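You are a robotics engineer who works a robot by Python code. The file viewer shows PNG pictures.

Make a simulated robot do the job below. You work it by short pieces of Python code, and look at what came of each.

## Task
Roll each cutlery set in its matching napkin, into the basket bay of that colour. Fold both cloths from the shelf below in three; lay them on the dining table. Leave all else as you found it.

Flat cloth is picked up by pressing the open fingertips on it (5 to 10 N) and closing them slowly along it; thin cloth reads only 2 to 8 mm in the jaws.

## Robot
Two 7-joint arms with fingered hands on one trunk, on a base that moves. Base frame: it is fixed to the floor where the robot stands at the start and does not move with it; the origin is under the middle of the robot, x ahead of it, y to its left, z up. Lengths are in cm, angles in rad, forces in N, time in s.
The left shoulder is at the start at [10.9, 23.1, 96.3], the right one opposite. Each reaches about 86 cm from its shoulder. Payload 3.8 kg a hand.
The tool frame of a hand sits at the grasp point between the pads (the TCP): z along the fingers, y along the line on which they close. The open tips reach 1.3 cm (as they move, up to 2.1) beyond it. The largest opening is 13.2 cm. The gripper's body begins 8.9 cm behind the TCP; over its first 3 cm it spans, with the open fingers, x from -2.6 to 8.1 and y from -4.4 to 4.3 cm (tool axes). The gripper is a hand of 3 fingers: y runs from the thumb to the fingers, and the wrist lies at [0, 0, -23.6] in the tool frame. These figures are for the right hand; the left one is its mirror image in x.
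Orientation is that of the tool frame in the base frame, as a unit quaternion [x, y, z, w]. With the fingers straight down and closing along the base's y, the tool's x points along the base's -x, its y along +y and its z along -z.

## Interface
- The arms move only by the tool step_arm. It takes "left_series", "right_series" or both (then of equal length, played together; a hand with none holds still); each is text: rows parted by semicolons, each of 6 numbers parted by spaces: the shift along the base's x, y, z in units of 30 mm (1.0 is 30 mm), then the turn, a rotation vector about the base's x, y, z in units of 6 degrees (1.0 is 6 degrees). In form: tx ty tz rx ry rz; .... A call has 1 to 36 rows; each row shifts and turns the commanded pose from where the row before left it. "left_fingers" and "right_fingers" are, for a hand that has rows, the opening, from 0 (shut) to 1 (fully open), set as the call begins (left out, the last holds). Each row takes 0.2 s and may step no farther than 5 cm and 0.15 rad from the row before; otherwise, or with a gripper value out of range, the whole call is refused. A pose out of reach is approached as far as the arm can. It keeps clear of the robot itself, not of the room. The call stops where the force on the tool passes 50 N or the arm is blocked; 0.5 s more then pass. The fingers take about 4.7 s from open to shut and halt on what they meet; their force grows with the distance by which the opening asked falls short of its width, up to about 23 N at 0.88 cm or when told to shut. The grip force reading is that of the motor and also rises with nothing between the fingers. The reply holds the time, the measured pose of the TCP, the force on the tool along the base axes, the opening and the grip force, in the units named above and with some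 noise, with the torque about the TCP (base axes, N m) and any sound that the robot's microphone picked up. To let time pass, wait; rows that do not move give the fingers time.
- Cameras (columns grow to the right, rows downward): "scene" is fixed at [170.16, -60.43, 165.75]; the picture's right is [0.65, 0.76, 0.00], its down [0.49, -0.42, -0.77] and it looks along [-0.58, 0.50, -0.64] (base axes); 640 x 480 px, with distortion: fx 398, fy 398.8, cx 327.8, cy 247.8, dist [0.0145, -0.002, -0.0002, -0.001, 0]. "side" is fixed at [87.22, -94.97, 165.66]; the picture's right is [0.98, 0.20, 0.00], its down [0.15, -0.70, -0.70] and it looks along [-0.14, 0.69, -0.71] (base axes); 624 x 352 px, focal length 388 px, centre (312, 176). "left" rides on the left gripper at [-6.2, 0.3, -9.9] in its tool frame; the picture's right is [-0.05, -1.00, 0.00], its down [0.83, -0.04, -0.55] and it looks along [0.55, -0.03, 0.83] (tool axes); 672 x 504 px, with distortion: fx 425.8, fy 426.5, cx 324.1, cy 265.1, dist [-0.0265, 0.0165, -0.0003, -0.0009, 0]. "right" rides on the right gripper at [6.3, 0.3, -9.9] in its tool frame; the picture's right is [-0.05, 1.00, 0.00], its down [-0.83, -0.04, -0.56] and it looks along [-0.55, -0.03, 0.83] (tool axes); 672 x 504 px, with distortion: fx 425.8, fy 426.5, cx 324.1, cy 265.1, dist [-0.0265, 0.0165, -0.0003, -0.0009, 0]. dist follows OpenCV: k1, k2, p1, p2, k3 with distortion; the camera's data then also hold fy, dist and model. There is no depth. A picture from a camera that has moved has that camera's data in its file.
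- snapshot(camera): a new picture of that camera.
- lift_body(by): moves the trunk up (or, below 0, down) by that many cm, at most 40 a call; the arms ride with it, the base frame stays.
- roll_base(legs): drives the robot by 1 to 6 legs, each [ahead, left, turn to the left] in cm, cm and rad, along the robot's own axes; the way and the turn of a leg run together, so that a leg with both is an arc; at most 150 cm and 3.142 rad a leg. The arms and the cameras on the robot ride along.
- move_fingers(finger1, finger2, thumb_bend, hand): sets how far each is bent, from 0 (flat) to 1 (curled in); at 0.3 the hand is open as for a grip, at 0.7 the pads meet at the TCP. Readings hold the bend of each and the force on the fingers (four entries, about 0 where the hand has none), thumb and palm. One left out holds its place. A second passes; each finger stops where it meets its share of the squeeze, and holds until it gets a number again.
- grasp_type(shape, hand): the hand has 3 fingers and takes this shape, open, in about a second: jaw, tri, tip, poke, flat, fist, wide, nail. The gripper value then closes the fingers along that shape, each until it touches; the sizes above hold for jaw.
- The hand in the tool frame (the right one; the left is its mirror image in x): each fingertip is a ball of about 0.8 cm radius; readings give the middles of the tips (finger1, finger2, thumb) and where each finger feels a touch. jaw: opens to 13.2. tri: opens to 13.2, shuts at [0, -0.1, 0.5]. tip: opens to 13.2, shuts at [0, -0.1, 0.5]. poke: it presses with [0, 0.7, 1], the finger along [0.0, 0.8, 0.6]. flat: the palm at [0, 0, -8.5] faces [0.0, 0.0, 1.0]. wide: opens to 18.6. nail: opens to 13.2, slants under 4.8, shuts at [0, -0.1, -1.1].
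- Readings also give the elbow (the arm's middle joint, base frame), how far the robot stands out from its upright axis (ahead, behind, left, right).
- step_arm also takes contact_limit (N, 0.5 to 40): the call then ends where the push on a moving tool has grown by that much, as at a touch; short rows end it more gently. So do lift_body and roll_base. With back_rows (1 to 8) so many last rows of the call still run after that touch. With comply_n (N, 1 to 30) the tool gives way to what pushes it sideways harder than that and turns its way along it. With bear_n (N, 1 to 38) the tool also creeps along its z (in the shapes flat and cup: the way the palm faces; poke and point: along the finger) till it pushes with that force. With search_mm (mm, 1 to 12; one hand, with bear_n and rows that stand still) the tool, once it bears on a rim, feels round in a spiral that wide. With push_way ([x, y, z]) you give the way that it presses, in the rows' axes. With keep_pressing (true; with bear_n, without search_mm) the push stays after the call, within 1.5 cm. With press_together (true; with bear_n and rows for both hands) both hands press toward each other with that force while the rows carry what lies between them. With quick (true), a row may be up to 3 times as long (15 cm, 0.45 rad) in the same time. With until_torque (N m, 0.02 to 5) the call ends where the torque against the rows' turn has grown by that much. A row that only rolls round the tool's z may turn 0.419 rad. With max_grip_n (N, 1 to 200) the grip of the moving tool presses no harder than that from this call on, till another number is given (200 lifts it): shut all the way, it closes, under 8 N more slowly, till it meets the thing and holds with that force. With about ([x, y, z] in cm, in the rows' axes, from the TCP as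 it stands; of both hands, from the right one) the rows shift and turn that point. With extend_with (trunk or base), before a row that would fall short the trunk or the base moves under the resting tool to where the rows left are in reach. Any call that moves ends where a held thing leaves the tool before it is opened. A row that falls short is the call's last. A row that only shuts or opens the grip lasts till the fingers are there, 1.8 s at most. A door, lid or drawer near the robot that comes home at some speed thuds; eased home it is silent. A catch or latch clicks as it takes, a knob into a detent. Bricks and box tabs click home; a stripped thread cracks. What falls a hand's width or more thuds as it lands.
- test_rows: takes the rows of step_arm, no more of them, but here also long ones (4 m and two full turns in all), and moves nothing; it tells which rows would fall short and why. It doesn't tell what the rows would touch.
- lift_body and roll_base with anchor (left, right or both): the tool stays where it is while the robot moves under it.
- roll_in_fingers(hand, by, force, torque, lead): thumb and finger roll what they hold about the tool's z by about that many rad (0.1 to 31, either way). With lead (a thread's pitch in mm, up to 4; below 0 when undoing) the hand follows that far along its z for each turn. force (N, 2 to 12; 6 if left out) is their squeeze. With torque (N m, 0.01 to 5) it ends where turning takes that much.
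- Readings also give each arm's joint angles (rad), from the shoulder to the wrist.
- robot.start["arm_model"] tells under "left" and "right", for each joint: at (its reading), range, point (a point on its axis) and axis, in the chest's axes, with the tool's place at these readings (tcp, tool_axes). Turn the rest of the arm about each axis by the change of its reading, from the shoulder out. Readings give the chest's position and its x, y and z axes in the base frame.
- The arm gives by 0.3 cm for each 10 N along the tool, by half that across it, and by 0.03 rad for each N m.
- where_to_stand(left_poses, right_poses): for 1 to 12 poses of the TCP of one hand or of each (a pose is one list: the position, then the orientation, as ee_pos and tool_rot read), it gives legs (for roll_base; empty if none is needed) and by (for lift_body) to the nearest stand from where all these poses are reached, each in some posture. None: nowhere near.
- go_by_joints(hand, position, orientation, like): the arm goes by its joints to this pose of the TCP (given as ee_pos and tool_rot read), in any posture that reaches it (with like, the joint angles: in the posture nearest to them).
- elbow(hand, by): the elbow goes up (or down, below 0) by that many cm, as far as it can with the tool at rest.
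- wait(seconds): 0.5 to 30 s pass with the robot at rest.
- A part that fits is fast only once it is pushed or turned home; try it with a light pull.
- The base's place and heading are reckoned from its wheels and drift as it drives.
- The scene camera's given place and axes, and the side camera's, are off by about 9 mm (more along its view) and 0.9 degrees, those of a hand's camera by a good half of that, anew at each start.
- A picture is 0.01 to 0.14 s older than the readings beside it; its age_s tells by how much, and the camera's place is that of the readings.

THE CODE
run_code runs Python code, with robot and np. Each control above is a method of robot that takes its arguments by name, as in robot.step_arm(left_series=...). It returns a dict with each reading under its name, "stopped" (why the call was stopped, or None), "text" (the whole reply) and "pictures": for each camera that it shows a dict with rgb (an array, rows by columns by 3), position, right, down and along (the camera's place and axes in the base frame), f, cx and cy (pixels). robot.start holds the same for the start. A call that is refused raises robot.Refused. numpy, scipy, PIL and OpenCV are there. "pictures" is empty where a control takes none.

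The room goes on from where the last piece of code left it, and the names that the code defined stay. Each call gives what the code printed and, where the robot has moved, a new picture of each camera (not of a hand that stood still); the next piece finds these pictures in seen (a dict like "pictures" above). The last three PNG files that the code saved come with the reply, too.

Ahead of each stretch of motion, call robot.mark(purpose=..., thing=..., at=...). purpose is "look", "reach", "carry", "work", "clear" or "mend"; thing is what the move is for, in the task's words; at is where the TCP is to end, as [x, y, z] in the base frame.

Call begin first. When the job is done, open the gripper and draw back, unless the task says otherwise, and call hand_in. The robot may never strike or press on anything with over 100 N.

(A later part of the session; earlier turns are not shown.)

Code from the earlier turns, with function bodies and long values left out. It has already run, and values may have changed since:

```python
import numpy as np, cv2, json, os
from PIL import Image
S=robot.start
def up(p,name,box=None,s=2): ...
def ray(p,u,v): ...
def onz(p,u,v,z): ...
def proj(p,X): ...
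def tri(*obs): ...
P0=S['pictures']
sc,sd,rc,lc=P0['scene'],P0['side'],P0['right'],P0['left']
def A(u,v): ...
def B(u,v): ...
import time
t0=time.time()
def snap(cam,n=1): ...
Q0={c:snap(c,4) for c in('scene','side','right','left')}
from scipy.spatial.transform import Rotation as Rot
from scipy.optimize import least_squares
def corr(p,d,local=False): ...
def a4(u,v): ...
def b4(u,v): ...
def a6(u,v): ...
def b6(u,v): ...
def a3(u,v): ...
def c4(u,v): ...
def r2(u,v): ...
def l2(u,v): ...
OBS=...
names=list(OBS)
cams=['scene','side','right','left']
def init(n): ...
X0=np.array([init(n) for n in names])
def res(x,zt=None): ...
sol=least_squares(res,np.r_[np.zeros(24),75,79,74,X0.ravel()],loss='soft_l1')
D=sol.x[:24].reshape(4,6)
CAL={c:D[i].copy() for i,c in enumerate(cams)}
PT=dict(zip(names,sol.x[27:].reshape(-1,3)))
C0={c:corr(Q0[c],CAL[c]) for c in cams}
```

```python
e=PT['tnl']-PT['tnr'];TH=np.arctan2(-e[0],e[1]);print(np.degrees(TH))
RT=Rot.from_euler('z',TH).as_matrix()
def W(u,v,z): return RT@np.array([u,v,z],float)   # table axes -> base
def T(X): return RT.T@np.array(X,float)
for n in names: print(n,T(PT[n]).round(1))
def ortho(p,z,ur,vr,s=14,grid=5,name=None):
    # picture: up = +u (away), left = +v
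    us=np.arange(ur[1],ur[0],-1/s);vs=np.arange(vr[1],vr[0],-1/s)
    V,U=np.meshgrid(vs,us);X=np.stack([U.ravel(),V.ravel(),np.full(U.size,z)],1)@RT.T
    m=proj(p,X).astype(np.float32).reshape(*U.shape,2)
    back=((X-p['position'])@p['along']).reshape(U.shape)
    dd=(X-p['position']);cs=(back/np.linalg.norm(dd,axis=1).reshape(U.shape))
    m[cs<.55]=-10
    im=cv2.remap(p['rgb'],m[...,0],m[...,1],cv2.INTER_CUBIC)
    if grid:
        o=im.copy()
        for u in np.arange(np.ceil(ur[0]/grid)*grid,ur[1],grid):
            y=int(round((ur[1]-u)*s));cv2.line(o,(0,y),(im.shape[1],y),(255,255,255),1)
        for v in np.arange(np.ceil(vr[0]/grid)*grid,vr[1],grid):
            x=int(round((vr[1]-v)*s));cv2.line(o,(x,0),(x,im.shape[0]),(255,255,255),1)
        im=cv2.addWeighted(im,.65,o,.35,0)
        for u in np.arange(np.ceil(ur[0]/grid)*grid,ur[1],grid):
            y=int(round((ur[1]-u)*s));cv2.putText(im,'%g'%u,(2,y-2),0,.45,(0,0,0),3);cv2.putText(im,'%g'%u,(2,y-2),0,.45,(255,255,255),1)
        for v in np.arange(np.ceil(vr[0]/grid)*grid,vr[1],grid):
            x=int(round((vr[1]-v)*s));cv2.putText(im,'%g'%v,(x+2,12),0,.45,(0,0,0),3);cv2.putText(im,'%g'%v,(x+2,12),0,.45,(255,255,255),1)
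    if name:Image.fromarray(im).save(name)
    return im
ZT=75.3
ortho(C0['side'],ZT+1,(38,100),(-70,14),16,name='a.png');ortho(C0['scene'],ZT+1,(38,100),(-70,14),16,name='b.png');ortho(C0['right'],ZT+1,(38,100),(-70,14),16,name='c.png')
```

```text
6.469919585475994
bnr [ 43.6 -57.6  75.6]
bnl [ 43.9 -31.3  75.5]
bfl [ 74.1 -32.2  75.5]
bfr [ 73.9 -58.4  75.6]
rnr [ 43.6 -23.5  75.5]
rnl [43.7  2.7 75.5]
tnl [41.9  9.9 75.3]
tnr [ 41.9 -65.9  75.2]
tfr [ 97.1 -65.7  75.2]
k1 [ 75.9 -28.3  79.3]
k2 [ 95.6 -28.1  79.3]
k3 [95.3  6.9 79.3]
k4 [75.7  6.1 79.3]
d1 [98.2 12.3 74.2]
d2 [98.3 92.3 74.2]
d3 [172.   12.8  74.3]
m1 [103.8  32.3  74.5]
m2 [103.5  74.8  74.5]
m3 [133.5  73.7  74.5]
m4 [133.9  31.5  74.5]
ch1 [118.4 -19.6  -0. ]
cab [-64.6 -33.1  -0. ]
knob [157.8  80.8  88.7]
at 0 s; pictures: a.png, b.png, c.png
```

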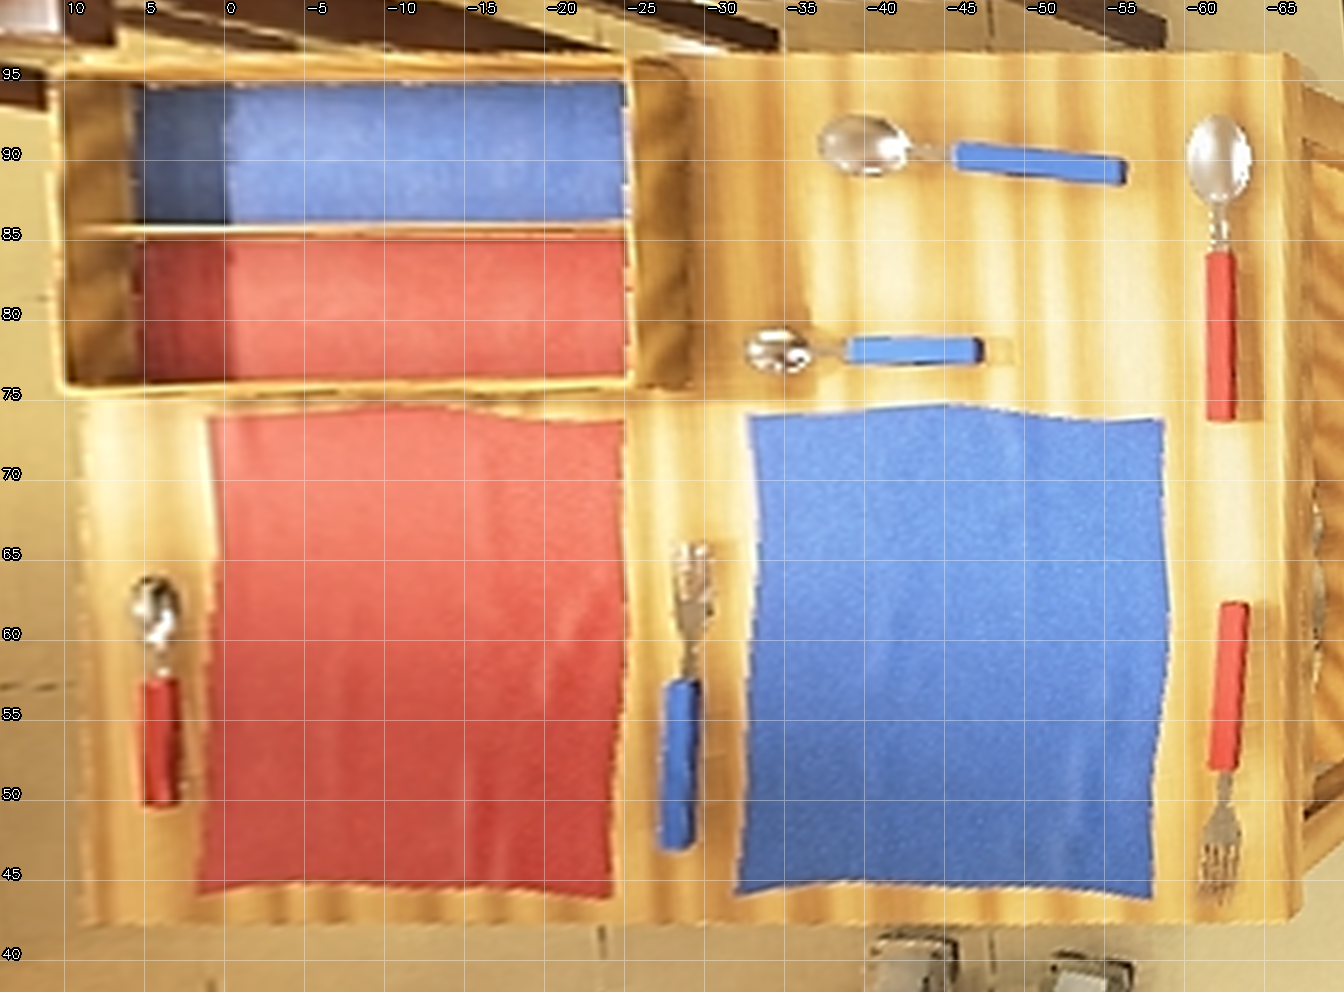

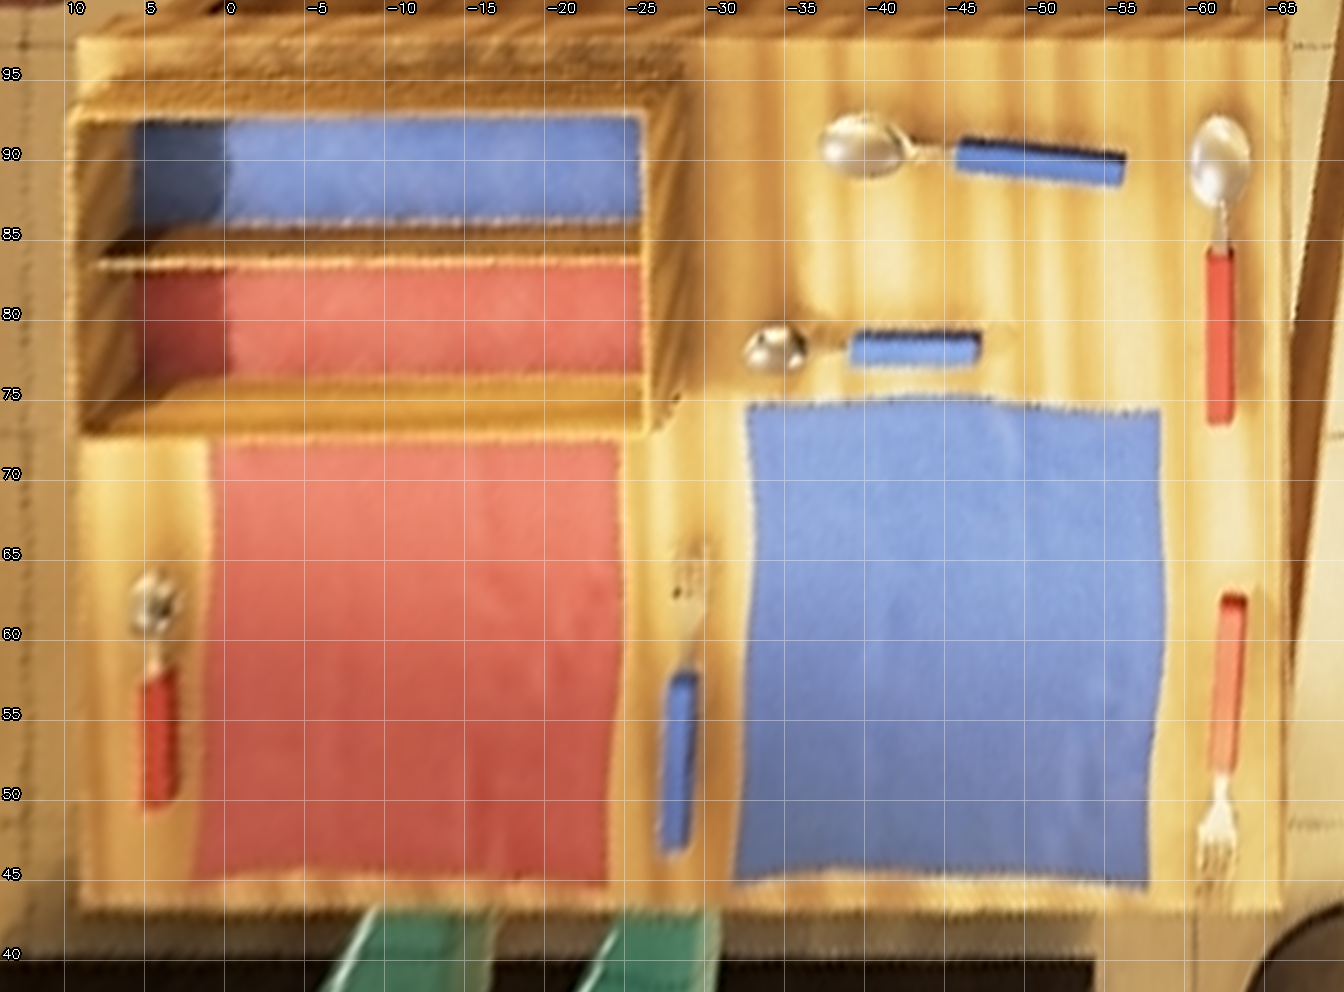

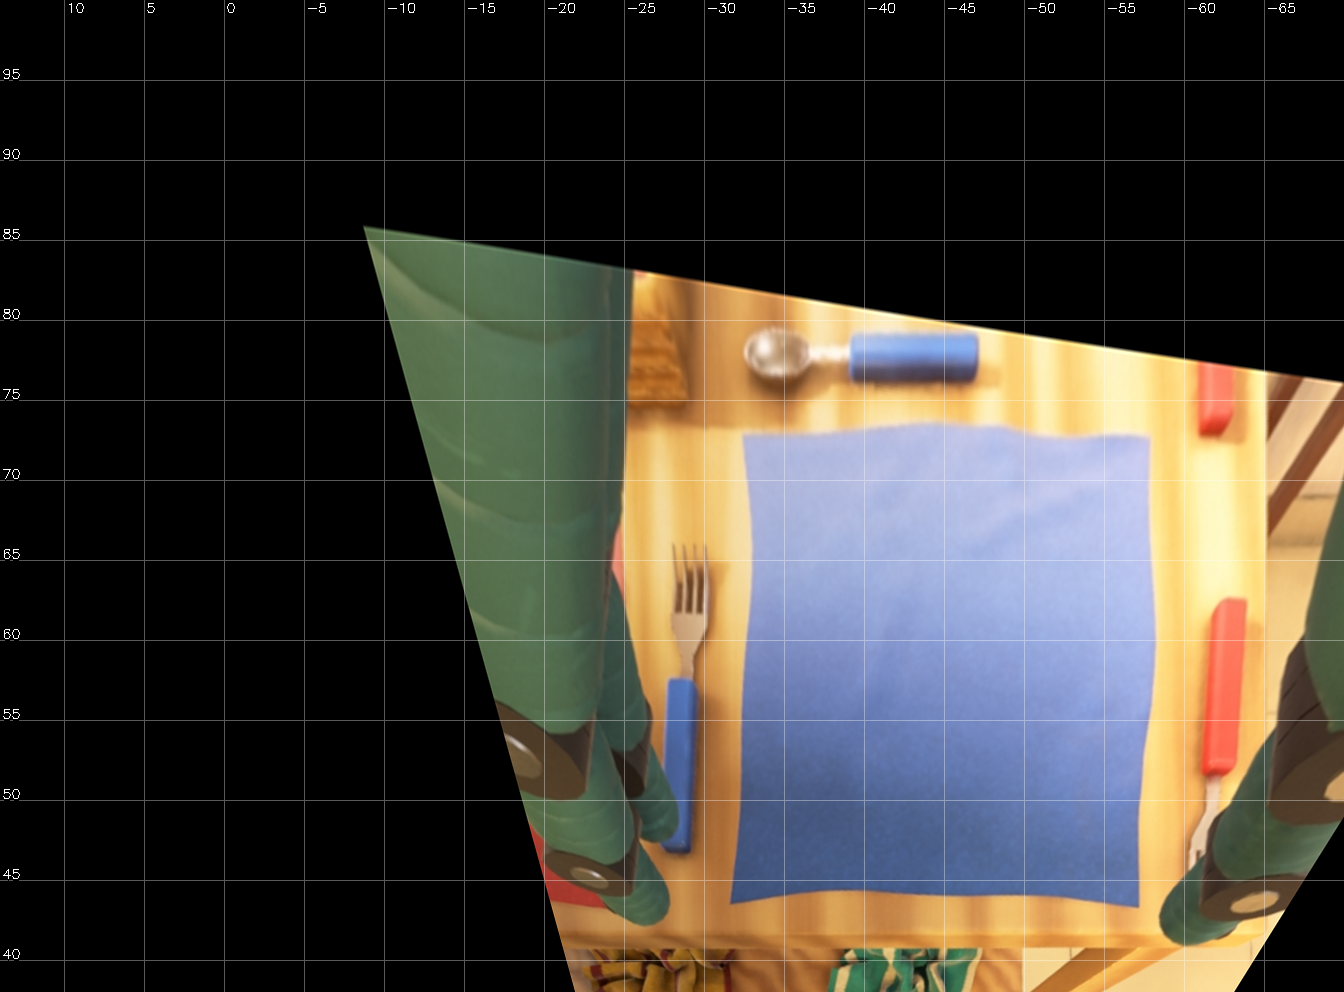

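```python
AM=S['arm_model']
def fk(h,q,st):
    m=AM[h];R=np.eye(3);t=np.zeros(3);pts=[];axs=[]
    for i in range(7):
        p=R@np.array(m['point'][i])+t;a=R@np.array(m['axis'][i]);a=a/np.linalg.norm(a)
        pts.append(p);axs.append(a)
        Ri=Rot.from_rotvec(a*(q[i]-m['at'][i])).as_matrix();R=Ri@R;t=Ri@(t-p)+p
    Cc=np.array(st['chest axes']).T;c=np.array(st['chest position'])
    return Cc@(R@np.array(m['tcp'])+t)+c, Cc@R@np.array(m['tool_axes']).T, np.array(pts)@Cc.T+c
for h in('left','right'):
    p,R,pts=fk(h,S[h+'_joint angles'],S);print(p.round(2),Rot.from_matrix(R).as_quat().round(3));print(pts.round(1))
# knees, feet
up(Q0['side'],'a.png',(0,0,300,300),4)
print('shelf corner',tri((C0['right'],186,130),(C0['side'],180+262/6,180+900/6)))
for nm,uv in dict(legR=(236,76),legL=(551,29)).items(): print(nm,T(onz(C0['right'],*uv,0)).round(1))
for z in (30,35,40,45,50):
    print(z,[T(onz(C0['right'],*uv,z)).round(1).tolist() for uv in[(186,130),(660,52),(248,128),(394,111),(496,85),(656,62)]],T(onz(C0['scene'],60+1160/4,170+575/4,z)).round(1))
```

```text
[47.73  1.76 98.64] [-0.002  1.     0.003  0.001]
[[  8.1  17.4  93.8]
 [ 11.   23.1  96.3]
 [ 18.7  25.6 101.6]
 [ 37.3  28.5 114.4]
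 [ 42.2  20.6 117.9]
 [ 47.7   1.6 122.3]
 [ 47.7   1.6 116.8]]
[ 40.96 -37.44  91.69] [0.001 1.    0.001 0.001]
[[  8.1 -17.4  93.8]
 [ 10.  -24.   93.5]
 [ 10.3 -32.1  98.8]
 [ 14.  -50.1 112.2]
 [ 23.4 -47.5 114.4]
 [ 40.9 -37.5 115.3]
 [ 40.9 -37.5 109.8]]
shelf corner (array([ 50.4, -53.8,  48.1]), [1.65, 1.65])
legR [ 44.1 -62.7   0. ]
legL [45.4  5.5  0. ]
30 [[46.8, -66.7, 30.0], [46.7, 8.9, 30.0], [48.2, -56.3, 30.0], [49.2, -32.1, 30.0], [47.7, -15.7, 30.0], [48.1, 8.6, 30.0]] [88.4 13.9 30. ]
35 [[45.7, -64.9, 35.0], [45.6, 5.4, 35.0], [46.9, -55.2, 35.0], [47.9, -32.6, 35.0], [46.5, -17.5, 35.0], [46.9, 5.2, 35.0]] [91.1 10.5 35. ]
40 [[44.5, -63.0, 40.0], [44.4, 2.0, 40.0], [45.7, -54.1, 40.0], [46.6, -33.2, 40.0], [45.3, -19.2, 40.0], [45.6, 1.8, 40.0]] [93.9  7.1 40. ]
45 [[43.4, -61.2, 45.0], [43.3, -1.5, 45.0], [44.4, -53.0, 45.0], [45.3, -33.8, 45.0], [44.1, -20.9, 45.0], [44.4, -1.6, 45.0]] [96.6  3.6 45. ]
50 [[42.2, -59.4, 50.0], [42.2, -4.9, 50.0], [43.2, -51.9, 50.0], [44.0, -34.4, 50.0], [42.9, -22.7, 50.0], [43.1, -5.1, 50.0]] [99.3  0.2 50. ]
at 0 s; pictures: a.png
```

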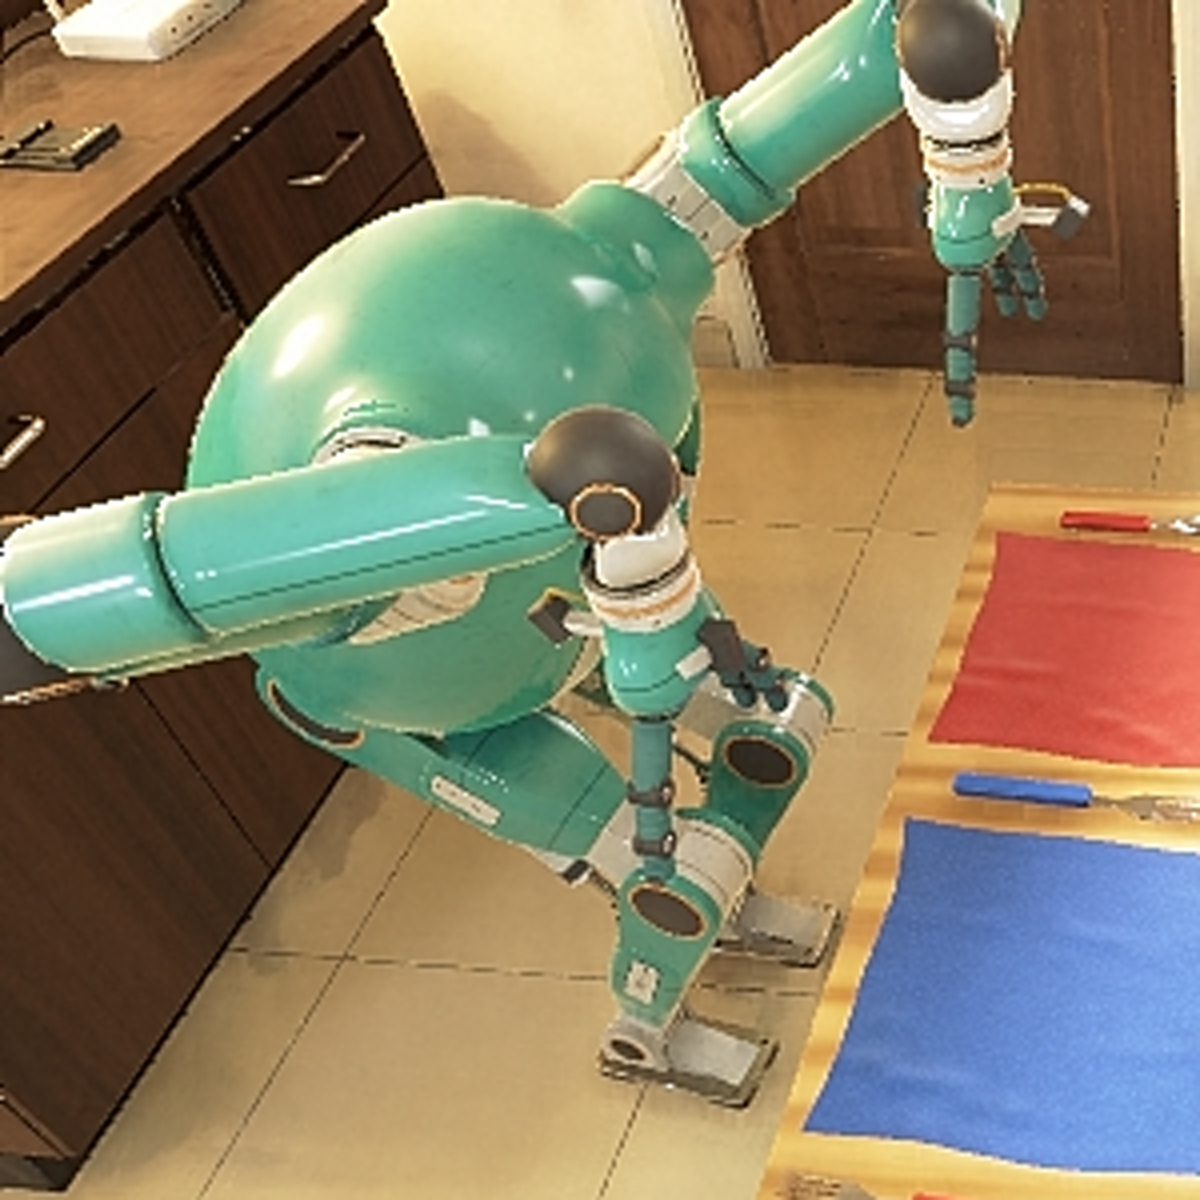

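```python
print('knee hub',tri((C0['side'],166,227),(C0['left'],409,250)))
print('knee front', onz(C0['left'],385,222,38), onz(C0['left'],385,222,45))
print('toe',onz(C0['left'],362,177,2),onz(C0['side'],190,268,2))
print('chest plate',tri((C0['left'],355,427),(C0['scene'],198,170)))
def RZ(a): return Rot.from_euler('z',a,degrees=True).as_matrix()
def ori(yaw,pit=0,rol=0):
    """tool down. yaw: direction (deg, table axes) in which the THUMB lies. pit: fingers swing toward +u. rol: fingers swing toward +v"""
    y=-np.array([np.cos(np.radians(yaw)),np.sin(np.radians(yaw)),0]);z=np.array([0,0,-1.]);x=np.cross(y,z)
    R=np.stack([x,y,z],1)
    R=Rot.from_euler('y',-pit,degrees=True).as_matrix()@Rot.from_euler('x',rol,degrees=True).as_matrix()@R
    return RT@R
def quat(R): return Rot.from_matrix(R).as_quat().round(4).tolist()
def stand(u,v,dz=0,yaw=0,st=S):
    R=RT@RZ(yaw);return {'chest axes':(R@np.array(st['chest axes']).T).T,'chest position':W(u,v,dz)+R@np.array(st['chest position'])}
def ik(h,p,R,st,q0,w=.02):
    lo,hi=np.array(AM[h]['range']).T;q0=np.clip(q0,lo+.021,hi-.021)
    def f(q):
        a,b,_=fk(h,q,st);return np.r_[a-p,Rot.from_matrix(b@R.T).as_rotvec()*30,w*(q-q0)]
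    s=least_squares(f,q0,bounds=(lo+.02,hi-.02),max_nfev=60);return s.x,np.linalg.norm(s.fun[:6])
qR=np.array(S['right_joint angles']);qL=np.array(S['left_joint angles'])
for su,sv in[(10,-35),(14,-35),(14,-42)]:
  st=stand(su,sv,0);print('stand',su,sv)
  for nm,h,p,o in[('bspoon','right',(90,-48,76),ori(0)),('bspoon','right',(90,-48,76),ori(0,15)),('rspoon','right',(82,-62,76),ori(-90)),('rfork','right',(54,-62.5,76),ori(-90)),('rfork90','right',(54,-62.5,76),ori(90)),('onred','right',(55,-13,77),ori(0)),('near','right',(46,-52,76),ori(0)),('nearL','left',(46,-37,76),ori(0)),('farL','left',(72,-37,76),ori(0)),('bfork','left',(55,-28.5,76),ori(90)),('bfork','left',(55,-28.5,76),ori(-90)),('rtea','left',(55,4.3,76),ori(-90))]:
    q,e=ik(h,W(*p),o,st,qR if h=='right' else qL);print('  ',nm,h,q.round(2),round(e,2))
```

```text
knee hub (array([ 12.8, -15.8,  40.6]), [0.36, 0.36])
knee front [ 17.42180432 -10.96892062  38.        ] [21.04025484 -9.67426055 45.        ]
toe [11.750805   -9.75491413  2.        ] [ 11.42679844 -11.18161655   2.        ]
chest plate (array([18.8, -2.7, 83.6]), [0.18, 0.18])
stand 10 -35
   bspoon right [-0.91  2.55  1.57  1.38 -1.39  1.09  0.67] 20.06
   bspoon right [-0.93  2.55  1.57  1.45 -1.58  0.96  0.77] 16.43
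   rspoon right [-0.92  2.55  1.57  1.2  -1.36  1.31  2.05] 9.2
   rfork right [ 0.05  2.38  0.49  2.09 -1.07  1.07  2.4 ] 0.0
   rfork90 right [ 0.16  2.5   0.32  2.09  2.19 -0.96  2.31] 0.0
   onred right [-0.7   2.55  1.57  2.19 -1.35  0.9   1.5 ] 28.18
   near right [-0.04  2.53  0.8   2.35 -1.1   1.01  1.3 ] 0.0
   nearL left [ 2.69  0.72 -1.77  2.12 -1.21  1.11  1.79] 0.0
   farL left [ 2.44  0.53 -1.75  1.03 -1.14  1.4   0.95] 0.0
   bfork left [ 2.95  0.82 -2.29  2.01 -0.94  0.87  2.81] 0.0
   bfork left [ 2.4   1.01 -1.58  2.03 -1.34  1.37 -0.08] 0.0
   rtea left [ 2.37  1.89 -1.77  2.04 -1.37  1.43 -0.96] 0.0
stand 14 -35
   bspoon right [-0.9   2.55  1.57  1.42 -1.38  1.14  0.71] 17.35
   bspoon right [-0.91  2.55  1.57  1.49 -1.58  1.01  0.82] 13.77
   rspoon right [-0.92  2.55  1.57  1.24 -1.35  1.37  2.08] 6.29
   rfork right [ 0.27  2.38  0.28  2.25 -1.06  1.02  2.44] 0.0
   rfork90 right [ 0.32  2.48  0.19  2.25  2.16 -0.93  2.38] 0.0
   onred right [-0.67  2.55  1.57  2.25 -1.33  0.9   1.56] 27.64
   near right [ 0.06  2.52  0.75  2.49 -1.1   0.96  1.39] 0.0
   nearL left [ 2.74  0.69 -1.76  2.22 -1.21  1.06  1.93] 0.0
   farL left [ 2.49  0.61 -1.77  1.28 -1.14  1.34  1.09] 0.0
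   bfork left [ 2.95  0.87 -2.22  2.15 -1.04  0.88  2.98] 0.0
   bfork left [ 2.41  1.03 -1.56  2.16 -1.34  1.36  0.05] 0.0
   rtea left [ 2.4   2.01 -1.78  2.18 -1.39  1.45 -0.93] 0.0
stand 14 -42
   bspoon right [-0.88  2.55  1.57  1.52 -1.39  1.07  0.81] 20.8
   bspoon right [-0.9   2.55  1.57  1.59 -1.61  0.96  0.93] 17.6
   rspoon right [-0.89  2.55  1.57  1.39 -1.36  1.31  2.24] 8.91
   rfork right [ 0.03  2.51  0.62  2.23 -1.05  0.99  2.64] 0.0
   rfork90 right [ 0.07  2.55  0.56  2.24  2.13 -0.95  2.62] 0.0
   onred right [-0.67  2.55  1.57  2.26 -1.34  0.82  1.58] 33.49
   near right [-0.68  2.55  1.57  2.4  -1.31  1.31  1.69] 1.57
   nearL left [ 2.61  0.93 -1.68  2.41 -1.31  1.18  1.92] 0.0
   farL left [ 2.47  0.81 -1.78  1.45 -1.19  1.33  1.06] 0.0
   bfork left [ 2.9   1.14 -2.22  2.26 -1.19  1.    2.93] 0.0
   bfork left [ 2.39  1.26 -1.59  2.27 -1.35  1.37 -0.09] 0.0
   rtea left [ 2.39  2.1  -1.81  2.03 -1.4   1.48 -1.18] 0.0
at 0 s; pictures: none, as the robot has not moved
```

```python
def pose(u,v,z,R): return list(W(u,v,z).round(2))+quat(R)
rp=[pose(90,-48,76,ori(0)),pose(82,-62,76,ori(-90)),pose(54,-62.5,76,ori(-90)),pose(55,-13,77,ori(0)),pose(46,-52,76,ori(0))]
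lp=[pose(55,4.3,76,ori(-90)),pose(55,-28.5,76,ori(-90)),pose(46,-37,76,ori(0))]
rp=[[float(x) for x in p] for p in rp];lp=[[float(x) for x in p] for p in lp]
r=robot.where_to_stand(left_poses=lp,right_poses=rp);print(r['text'])
r=robot.test_rows(right_series='4 0 0 0 0 0; 4 0 0 0 0 0; 0 4 0 0 0 7; 0 4 0 0 0 7');print(r['text'])
qRm=np.array([2.5,.9,1.7,1.6,1.2,1.35,0.])
for su,sv,dz in[(12,-35,0),(12,-35,10)]:
  st=stand(su,sv,dz);print('stand',su,sv)
  for nm,h,p,o in[('bspoon','right',(90,-48,76),ori(0)),('bspoon','right',(90,-48,76),ori(0,20)),('rspoon','right',(82,-62,76),ori(-90)),('rspoon','right',(82,-62,76),ori(90)),('rfork','right',(54,-62.5,76),ori(-90)),('rfork90','right',(54,-62.5,76),ori(90)),('onred','right',(55,-13,77),ori(0)),('near','right',(46,-52,76),ori(0))]:
    q,e=ik(h,W(*p),o,st,qRm);print('  ',nm,h,q.round(2),round(e,2))
print(fk('right',qRm,S)[2].round(1))
```

```text
legs: None
by: None
right hand would fall short: row 2, 3, 4 (row 2: joint 2 at its end (1 is at the shoulder); short by 3.9 cm and 0.0 rad; another posture of the arm reaches the last pose; with extend_with the robot looks for a place from which the rows are in reach)
right fingertips at the last pose, as now bent (base frame): [[57.4, -13.8, 91.2], [57.7, -11.5, 91.2], [72.4, -14.2, 91.3]]
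stand 12 -35
   bspoon right [2.31 0.26 2.01 0.19 1.38 1.53 0.06] 4.23
   bspoon right [ 2.42 -0.02  2.05  0.78  1.44  1.19 -0.24] 0.0
   rspoon right [2.39 0.18 1.99 0.84 1.36 1.55 1.08] 0.0
   rspoon right [2.79 0.18 2.55 1.87 1.76 0.82 2.98] 18.45
   rfork right [ 2.8  -0.29  2.18  2.27  1.36  1.32  0.27] 0.0
   rfork90 right [ 2.14 -0.3   1.43  2.4   1.52  1.99  2.98] 5.98
   onred right [ 2.56 -0.38  2.55  0.05  1.05  1.75  0.88] 5.86
   near right [ 2.95 -0.38  2.38  2.48  1.42  1.35 -1.35] 6.4
stand 12 -35
   bspoon right [2.17 0.22 2.04 0.19 1.37 1.38 0.06] 4.32
   bspoon right [ 2.27 -0.03  2.1   0.74  1.46  1.02 -0.23] 0.0
   rspoon right [2.25 0.16 2.06 0.83 1.41 1.39 1.08] 0.0
   rspoon right [2.57 0.12 2.55 1.77 1.9  0.84 2.98] 16.7
   rfork right [ 2.68 -0.22  2.43  2.26  1.62  1.1   0.18] 0.0
   rfork90 right [ 2.74 -0.04  2.55  2.37  1.77  0.96  2.98] 4.01
   onred right [ 2.34 -0.38  2.55  0.05  0.96  1.59  0.82] 7.36
   near right [ 2.8  -0.38  2.55  2.48  1.69  1.23 -1.43] 5.72
[[  8.1 -17.4  93.8]
 [ 11.2 -23.2  95.9]
 [ 19.6 -26.5  99.4]
 [ 38.1 -37.1 107.3]
 [ 37.2 -47.  107.5]
 [ 29.8 -65.8 105.8]
 [ 29.5 -66.4 100.3]]
at 0 s; pictures: scene, side
```

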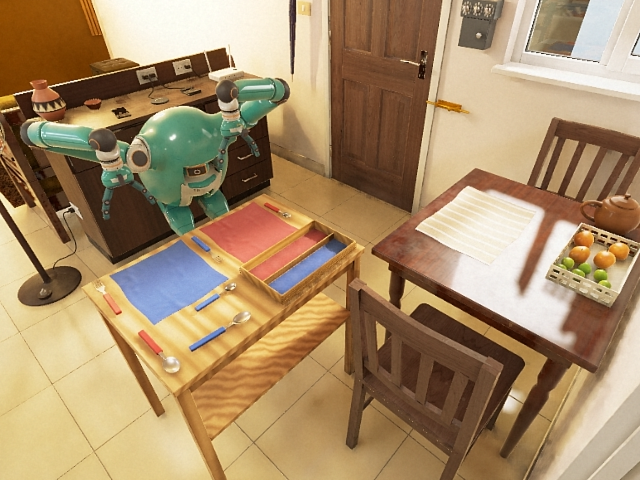

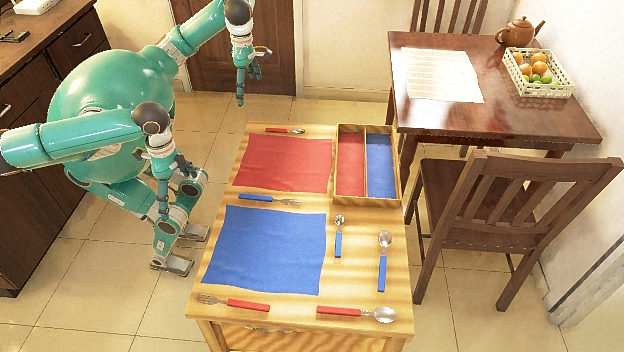

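```python
p,R,pts=fk('right',qL,S);print(p.round(1),R.round(2));print(pts.round(1))
qRm=qL.copy()
for su,sv,dz in[(12,-35,0),(12,-35,10)]:
  st=stand(su,sv,dz);print('stand',su,sv)
  for nm,h,p,o in[('bspoon','right',(90,-48,76),ori(0)),('bspoon','right',(90,-48,76),ori(0,20)),('rspoon','right',(82,-62,76),ori(-90)),('rspoon','right',(82,-62,76),ori(90)),('rfork','right',(54,-62.5,76),ori(-90)),('rfork90','right',(54,-62.5,76),ori(90)),('onred','right',(55,-13,77),ori(0)),('onred','right',(55,-13,77),ori(180)),('near','right',(46,-52,76),ori(0))]:
    q,e=ik(h,W(*p),o,st,qRm);print('  ',nm,h,q.round(2),round(e,2))
# elbow swivel family at the start pose of the right hand
p0,R0,_=fk('right',qR,S);q=qR.copy()
for k in range(14):
    q1=q.copy();q1[0]+=.3;q1[2]-=.2;q,e=ik('right',p0,R0,S,q1);print(q.round(2),round(e,2),fk('right',q,S)[2][3].round(1))
```

```text
[47.7 -1.8 98.6] [[ 1.   -0.    0.  ]
 [-0.   -1.   -0.01]
 [ 0.    0.01 -1.  ]]
[[  8.1 -17.4  93.8]
 [ 11.  -23.1  96.3]
 [ 18.7 -25.6 101.6]
 [ 37.3 -28.5 114.4]
 [ 42.2 -20.6 117.9]
 [ 47.7  -1.6 122.3]
 [ 47.7  -1.6 116.8]]
stand 12 -35
   bspoon right [ 2.27  0.43 -1.54  0.19 -1.36  1.53  0.25] 4.23
   bspoon right [ 2.32  0.68 -1.73  0.78 -1.38  1.17  0.6 ] 0.0
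   rspoon right [ 2.35  0.94 -1.9   0.84 -1.08  1.43  1.89] 0.0
   rspoon right [ 2.25  0.96 -1.64  0.84 -1.28  1.52 -1.21] 0.0
   rfork right [ 2.46  1.7  -1.78  2.28 -1.36  1.38  2.61] 0.0
   rfork90 right [ 2.38  1.7  -1.69  2.28 -1.37  1.4  -0.53] 0.0
   onred right [ 2.72  0.1  -1.83  1.13 -0.88  1.25  1.4 ] 0.0
   onred right [ 2.49  0.12 -1.47  1.13 -1.29  1.49 -1.62] 0.0
   near right [ 2.95  1.3  -2.23  2.49 -1.26  1.05  1.47] 0.95
stand 12 -35
   bspoon right [ 2.12  0.39 -1.54  0.19 -1.38  1.38  0.25] 4.32
   bspoon right [ 2.16  0.63 -1.74  0.74 -1.45  1.02  0.62] 0.0
   rspoon right [ 2.18  0.89 -1.88  0.83 -1.12  1.27  1.9 ] 0.0
   rspoon right [ 2.1   0.91 -1.65  0.83 -1.3   1.35 -1.21] 0.0
   rfork right [ 2.16  1.61 -1.79  2.27 -1.62  1.17  2.69] 0.0
   rfork90 right [ 2.18  1.61 -1.82  2.27 -1.62  1.17 -0.45] 0.0
   onred right [ 2.5   0.04 -1.81  1.13 -1.12  1.18  1.48] 0.0
   onred right [ 2.35  0.06 -1.59  1.13 -1.39  1.34 -1.6 ] 0.0
   near right [ 2.84  0.99 -2.55  2.49 -1.71  0.63  1.8 ] 0.45
[ 0.95  2.26 -0.06  1.93 -0.9   1.6   2.08] 0.0 [ 13.8 -49.8 112.7]
[ 0.94  2.28 -0.07  1.93 -0.88  1.58  2.06] 0.0 [ 13.6 -49.5 113.1]
[ 0.94  2.29 -0.08  1.93 -0.87  1.57  2.05] 0.0 [ 13.5 -49.2 113.5]
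[ 0.94  2.31 -0.09  1.93 -0.87  1.56  2.04] 0.0 [ 13.4 -49.  113.8]
[ 0.93  2.32 -0.09  1.93 -0.86  1.55  2.04] 0.0 [ 13.3 -48.8 114.1]
[ 0.93  2.33 -0.1   1.93 -0.85  1.54  2.03] 0.0 [ 13.2 -48.6 114.3]
[ 0.93  2.34 -0.1   1.93 -0.84  1.53  2.02] 0.0 [ 13.1 -48.4 114.5]
[ 0.93  2.35 -0.11  1.93 -0.84  1.52  2.02] 0.0 [ 13.  -48.3 114.7]
[ 0.92  2.36 -0.11  1.93 -0.83  1.52  2.01] 0.0 [ 13.  -48.1 114.9]
[ 0.92  2.36 -0.12  1.93 -0.83  1.51  2.  ] 0.0 [ 12.9 -48.  115. ]
[ 0.92  2.37 -0.12  1.93 -0.82  1.51  2.  ] 0.0 [ 12.9 -47.9 115.1]
[ 0.92  2.37 -0.12  1.93 -0.82  1.5   2.  ] 0.0 [ 12.9 -47.8 115.3]
[ 0.92  2.38 -0.12  1.93 -0.81  1.5   1.99] 0.0 [ 12.8 -47.7 115.4]
[ 0.92  2.38 -0.13  1.93 -0.81  1.49  1.99] 0.0 [ 12.8 -47.6 115.5]
at 0 s; pictures: none, as the robot has not moved
```

```python
up(Q0['scene'],'a.png',(110,80,260,240),6)
sil=[('side',x/4,y/4) for x,y in[(188,470),(225,365),(330,250),(450,200),(700,420),(690,340),(215,580),(330,715),(440,738),(530,712)]]+[('left',x/2,y/2) for x,y in[(350,920),(400,830),(470,760),(830,775),(890,840),(935,930)]]
def f(x): 
    r=[]
    for c,u,v in sil:
        o,d=ray(C0[c],u,v);w=np.array([x[0],0,x[1]])-o;r.append(np.linalg.norm(w-d*(w@d))-x[2])
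    return r
s=least_squares(f,[0,88,22]);print(s.x,np.round(s.fun,1))
for z in (72,76,80,85): print(z,onz(C0['left'],326,358,z).round(1))
```

```text
[-3.63369832 79.71959593 21.1982677 ] [-0.8 -1.8 -0.3  2.5 -0.2  2.2 -0.2  2.4  2.2  0.6 -1.7 -1.5 -1.3 -0.8
 -0.7 -0.8]
72 [16.2 -0.1 72. ]
76 [20.3  0.2 76. ]
80 [24.4  0.4 80. ]
85 [29.6  0.7 85. ]
at 0 s; pictures: a.png
```

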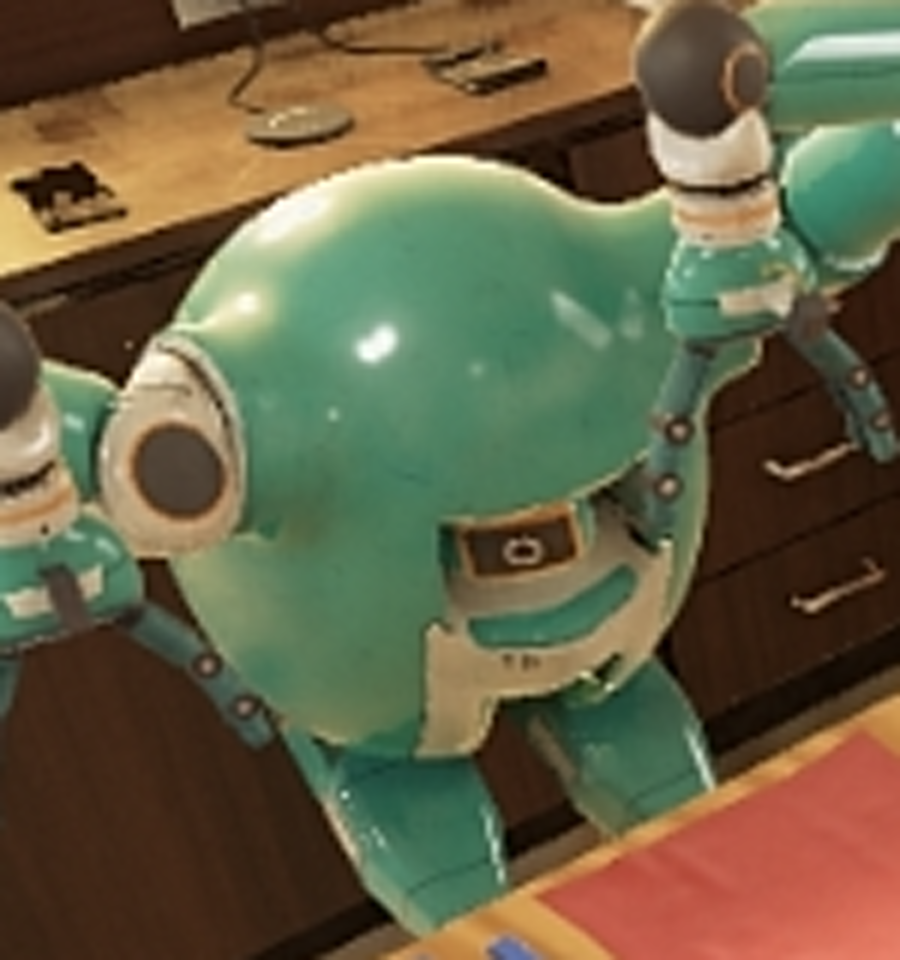

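```python
from scipy.spatial.transform import Slerp
ST=dict(S);HS=('left','right');OFF={'left':np.zeros(3),'right':np.zeros(3)};PIC={}
def upd(r,show=True):
    for k,v in r.items():
        if k not in('pictures','text'):ST[k]=v
    for c,p in r.get('pictures',{}).items():PIC[c]=p
    if show:rep(r)
    return r
def cur(h): return T(ST[h+'_ee_pos'])-OFF[h],Rot.from_quat(ST[h+'_tool_rot']).as_matrix()
def rep(r=None,hs=HS):
    if r is not None:
        print('t',r.get('t'),'stopped:',r.get('stopped'),{k:v for k,v in r.items() if 'sound' in k or 'heard' in k})
    for h in hs:
        print(' ',h[0],cur(h)[0].round(2),'F',T(ST[h+'_contact_force']).round(1),'gap',ST[h+'_finger_gap'],'grip',ST[h+'_gripper_force'],'ff',ST[h+'_finger forces'],'q',np.round(ST[h+'_joint angles'],2))
def mark(purpose,thing,at): robot.mark(purpose=purpose,thing=thing,at=[float(x) for x in W(*at).round(1)])
def dense(h,wps,rnd):
    p,R=cur(h);P=[p];Rs=[R]
    for w in wps:
        if isinstance(w,tuple) and len(w)==2: P.append(np.array(w[0],float));Rs.append(w[1] if w[1] is not None else Rs[-1])
        else: P.append(np.array(w,float));Rs.append(Rs[-1])
    P=np.array(P);Rr=Rot.from_matrix(np.array(Rs))
    ang=(Rr[1:]*Rr[:-1].inv()).magnitude();L=np.maximum(np.linalg.norm(np.diff(P,axis=0),axis=1),ang*32)+1e-4
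    s=np.r_[0,np.cumsum(L)];ss=np.linspace(0,s[-1],400)
    Pd=np.stack([np.interp(ss,s,P[:,i]) for i in range(3)],1);Rd=Slerp(s,Rr)(np.clip(ss,0,s[-1]))
    k=int(min(150,rnd/(s[-1]/400)))
    if k>1 and len(wps)>1:
        ext=np.r_[2*Pd[0]-Pd[k:0:-1],Pd,2*Pd[-1]-Pd[-2:-k-2:-1]];ker=np.hanning(2*k+1);ker/=ker.sum()
        Pd=np.stack([np.convolve(ext[:,i],ker,'valid') for i in range(3)],1)
    return Pd,Rd,s[-1]
def rows(wl,step=4.,rnd=3.,nmin=1,hold=0,pre=0,ease=.35):
    Dn={h:dense(h,w,rnd) for h,w in wl.items()}
    Lm=max(d[2] for d in Dn.values());n=max(nmin,int(np.ceil(Lm*(1+ease)/step)))
    t=np.linspace(0,1,n+1);f=t-ease*np.sin(2*np.pi*t)/(2*np.pi);out={}
    for h,(Pd,Rd,_) in Dn.items():
        g=np.linspace(0,1,400);P=np.stack([np.interp(f,g,Pd[:,i]) for i in range(3)],1);R=Slerp(g,Rd)(np.clip(f,0,1))
        a=np.c_[np.diff(P,axis=0)@RT.T/3,np.degrees((R[1:]*R[:-1].inv()).as_rotvec())/6]
        out[h]=np.r_[np.zeros((pre,6)),a,np.zeros((hold,6))]
    return out
def txt(a): return '; '.join(' '.join('%.4f'%x for x in r) for r in a)
def play(rw,lf=None,rf=None,show=True,**kw):
    n=len(next(iter(rw.values())));parts=int(np.ceil(n/36));idx=np.array_split(np.arange(n),parts)
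    for i in idx:
        a={h+'_series':txt(rw[h][i]) for h in rw}
        if lf is not None:a['left_fingers']=float(lf)
        if rf is not None:a['right_fingers']=float(rf)
        r=upd(robot.step_arm(**a,**kw),False)
        if r['stopped']:break
    if show or r['stopped']:rep(r,list(rw))
    return r
def mv(L=None,R=None,lf=None,rf=None,step=4.,rnd=3.,nmin=1,hold=0,pre=0,test=False,ease=.35,**kw):
    wl={h:w for h,w in(('left',L),('right',R)) if w is not None};rw=rows(wl,step,rnd,nmin,hold,pre,ease)
    if test:
        print(len(next(iter(rw.values()))),robot.test_rows(**{h+'_series':txt(rw[h][:36]) for h in rw})['text']);return
    return play(rw,lf,rf,**kw)
def still(hs,n,lf=None,rf=None,**kw): return play({h:np.zeros((n,6)) for h in hs},lf,rf,**kw)
def basepos():
    x,y,a=ST['robot x, y, heading'];return T([x,y,0])[:2].round(2),round(np.degrees(a-TH),2)
def leg(u,v,yaw=0,frm=None):
    x,y,a=frm if frm is not None else ST['robot x, y, heading'];g=W(u,v,0);th=TH+np.radians(yaw)-a
    d=Rot.from_euler('z',-a).as_matrix()[:2,:2]@(g[:2]-[x,y])
    if abs(th)>1e-4:
        V=np.array([[np.sin(th),np.cos(th)-1],[1-np.cos(th),np.sin(th)]])/th;d=np.linalg.solve(V,d)
    return [float(d[0]),float(d[1]),float(th)]
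def cam(c,n=1):
    p=snap(c,n);q=corr(p,CAL[c])
    if c in HS:q['position']=q['position']-RT@OFF[c]
    return q
mark('reach','blue fork',(66,-28.3,98.6))
r=upd(robot.roll_base(legs=[leg(18.5,-30)]));print(r['text']);print(basepos())
```

```text
t 3.2 stopped: None {}
  l [ 67.51 -28.5   98.66] F [ 0.   0.2 -0.1] gap 13.18 grip 0.1 ff [0.0, 0.1, 0.0, 0.1, 0.1, 0.0] q [ 2.74  0.84 -1.43  1.48 -1.    1.79 -0.28]
  r [ 60.39 -67.66  91.73] F [-0.1  0.2  0.2] gap 13.18 grip 0.1 ff [0.1, 0.0, 0.0, 0.0, 0.0, 0.0] q [ 0.95  2.24 -0.04  1.93 -0.91  1.61  2.09]
t: 3.2
left_ee_pos: [70.29, -20.71, 98.66]
left_tool_rot: [-0.055, 0.998, 0.004, 0.001]
left_contact_force: [0.0, 0.2, -0.1]
left_torque: [-0.04, -0.01, 0.01]
left_finger_gap: 13.18
left_gripper_force: 0.1
left_shape: jaw
left_bend: [0.3, 0.3, 0.3]
left_finger forces: [0.0, 0.1, 0.0, 0.1, 0.1, 0.0]
left_fingertips: [[-1.17, 7.44, 0.53], [1.24, 7.46, 0.48], [-0.08, -7.53, 0.4]]
left_joint angles: [2.745, 0.838, -1.429, 1.477, -1.005, 1.792, -0.279]
left_elbow: [57.09, 4.69, 114.4]
right_ee_pos: [67.63, -60.42, 91.73]
right_tool_rot: [-0.052, 0.999, 0.0, 0.0]
right_contact_force: [-0.1, 0.2, 0.2]
right_torque: [-0.04, -0.01, 0.0]
right_finger_gap: 13.18
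right_gripper_force: 0.1
right_shape: jaw
right_bend: [0.3, 0.3, 0.3]
right_finger forces: [0.1, 0.0, 0.0, 0.0, 0.0, 0.0]
right_fingertips: [[1.18, 7.33, 0.53], [-1.21, 7.34, 0.49], [-0.06, -7.52, 0.42]]
right_joint angles: [0.951, 2.239, -0.045, 1.93, -0.909, 1.614, 2.091]
right_elbow: [42.3, -75.89, 112.19]
trunk travel left (down, up): [-24.3, 23.8]
robot x, y, heading: [22.87, -27.55, 0.111]
stands out: [56.0, 30.0, 35.0, 58.0]
chest position: [29.5, -26.85, 94.93]
chest axes: [[0.8078, 0.0857, -0.5832], [-0.1057, 0.9944, -0.0004], [0.5799, 0.062, 0.8123]]
(array([ 19.62, -29.95]), np.float64(-0.11))
at 3 s; pictures: scene, right, left, side
```

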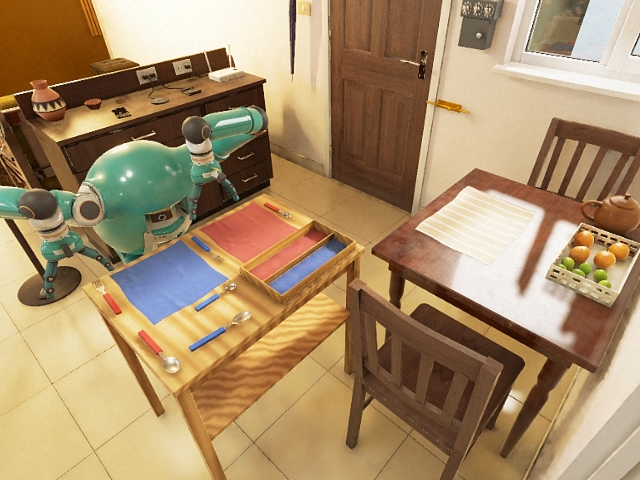

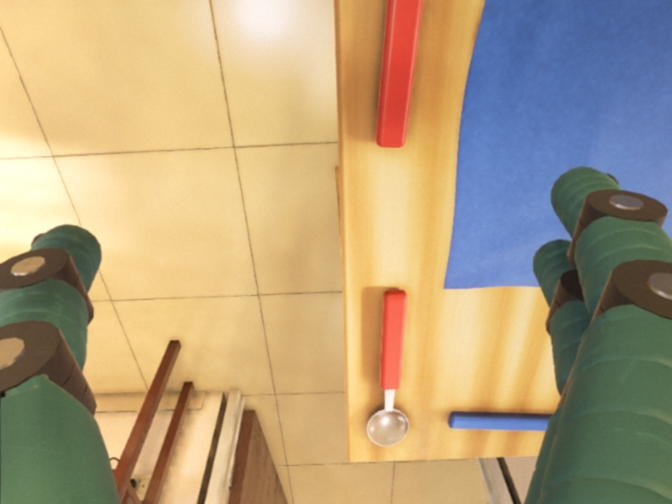

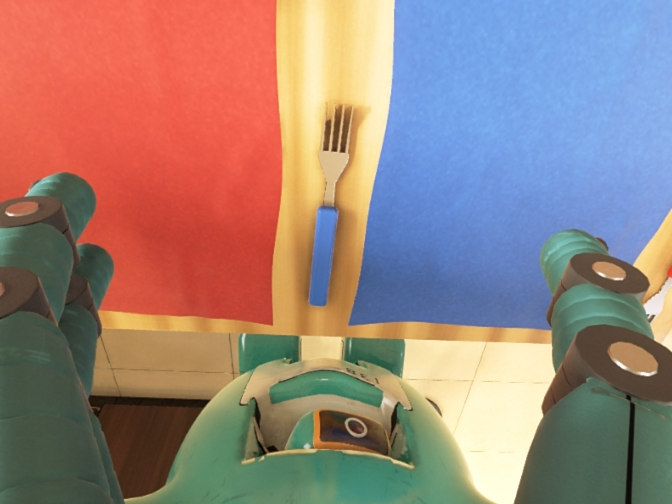

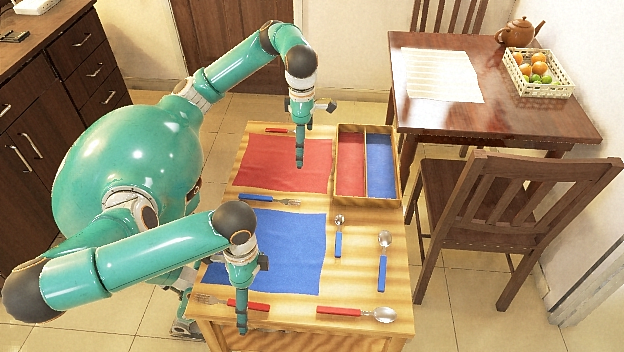

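```python
l=cam('left',2);r_=cam('right',2)
for nm,p,uv,z in[('rnr',l,(273,325),75.5),('bnl',l,(349,325),75.5),('bfr',r_,(444,289),75.5),('tfr',r_,(348,463),75.3)]:
    print(nm,T(onz(p,*uv,z)).round(2),T(PT[nm]).round(2))
for nm,p,uvs in[('bfork',l,[(317.5,303),(327.5,209),(339,102)]),('rfork',r_,[(391,145),(405,0)]),('rspoon',r_,[(395,293),(391,388),(388,446)]),('bspoon',r_,[(450,423),(545,425)])]:
    print(nm,[T(onz(p,*uv,76.5)).round(2).tolist() for uv in uvs])
ortho(l,76.5,(40,75),(-45,-12),30,name='a.png');ortho(r_,76.5,(50,100),(-70,-40),24,name='b.png')
```

```text
rnr [ 44.07 -24.21  75.5 ] [ 43.63 -23.47  75.5 ]
bnl [ 44.49 -32.06  75.5 ] [ 43.92 -31.29  75.52]
bfr [ 74.26 -58.9   75.5 ] [ 73.91 -58.36  75.58]
tfr [ 97.53 -66.75  75.3 ] [ 97.1  -65.68  75.23]
bfork [[48.01, -28.67, 76.5], [58.05, -29.1, 76.5], [66.65, -29.48, 76.5]]
rfork [[62.5, -63.5, 76.5], [55.07, -63.03, 76.5]]
rspoon [[73.68, -62.83, 76.5], [84.2, -62.74, 76.5], [92.81, -62.72, 76.5]]
bspoon [[89.47, -56.95, 76.5], [90.32, -47.78, 76.5]]
at 3 s; pictures: a.png, b.png
```

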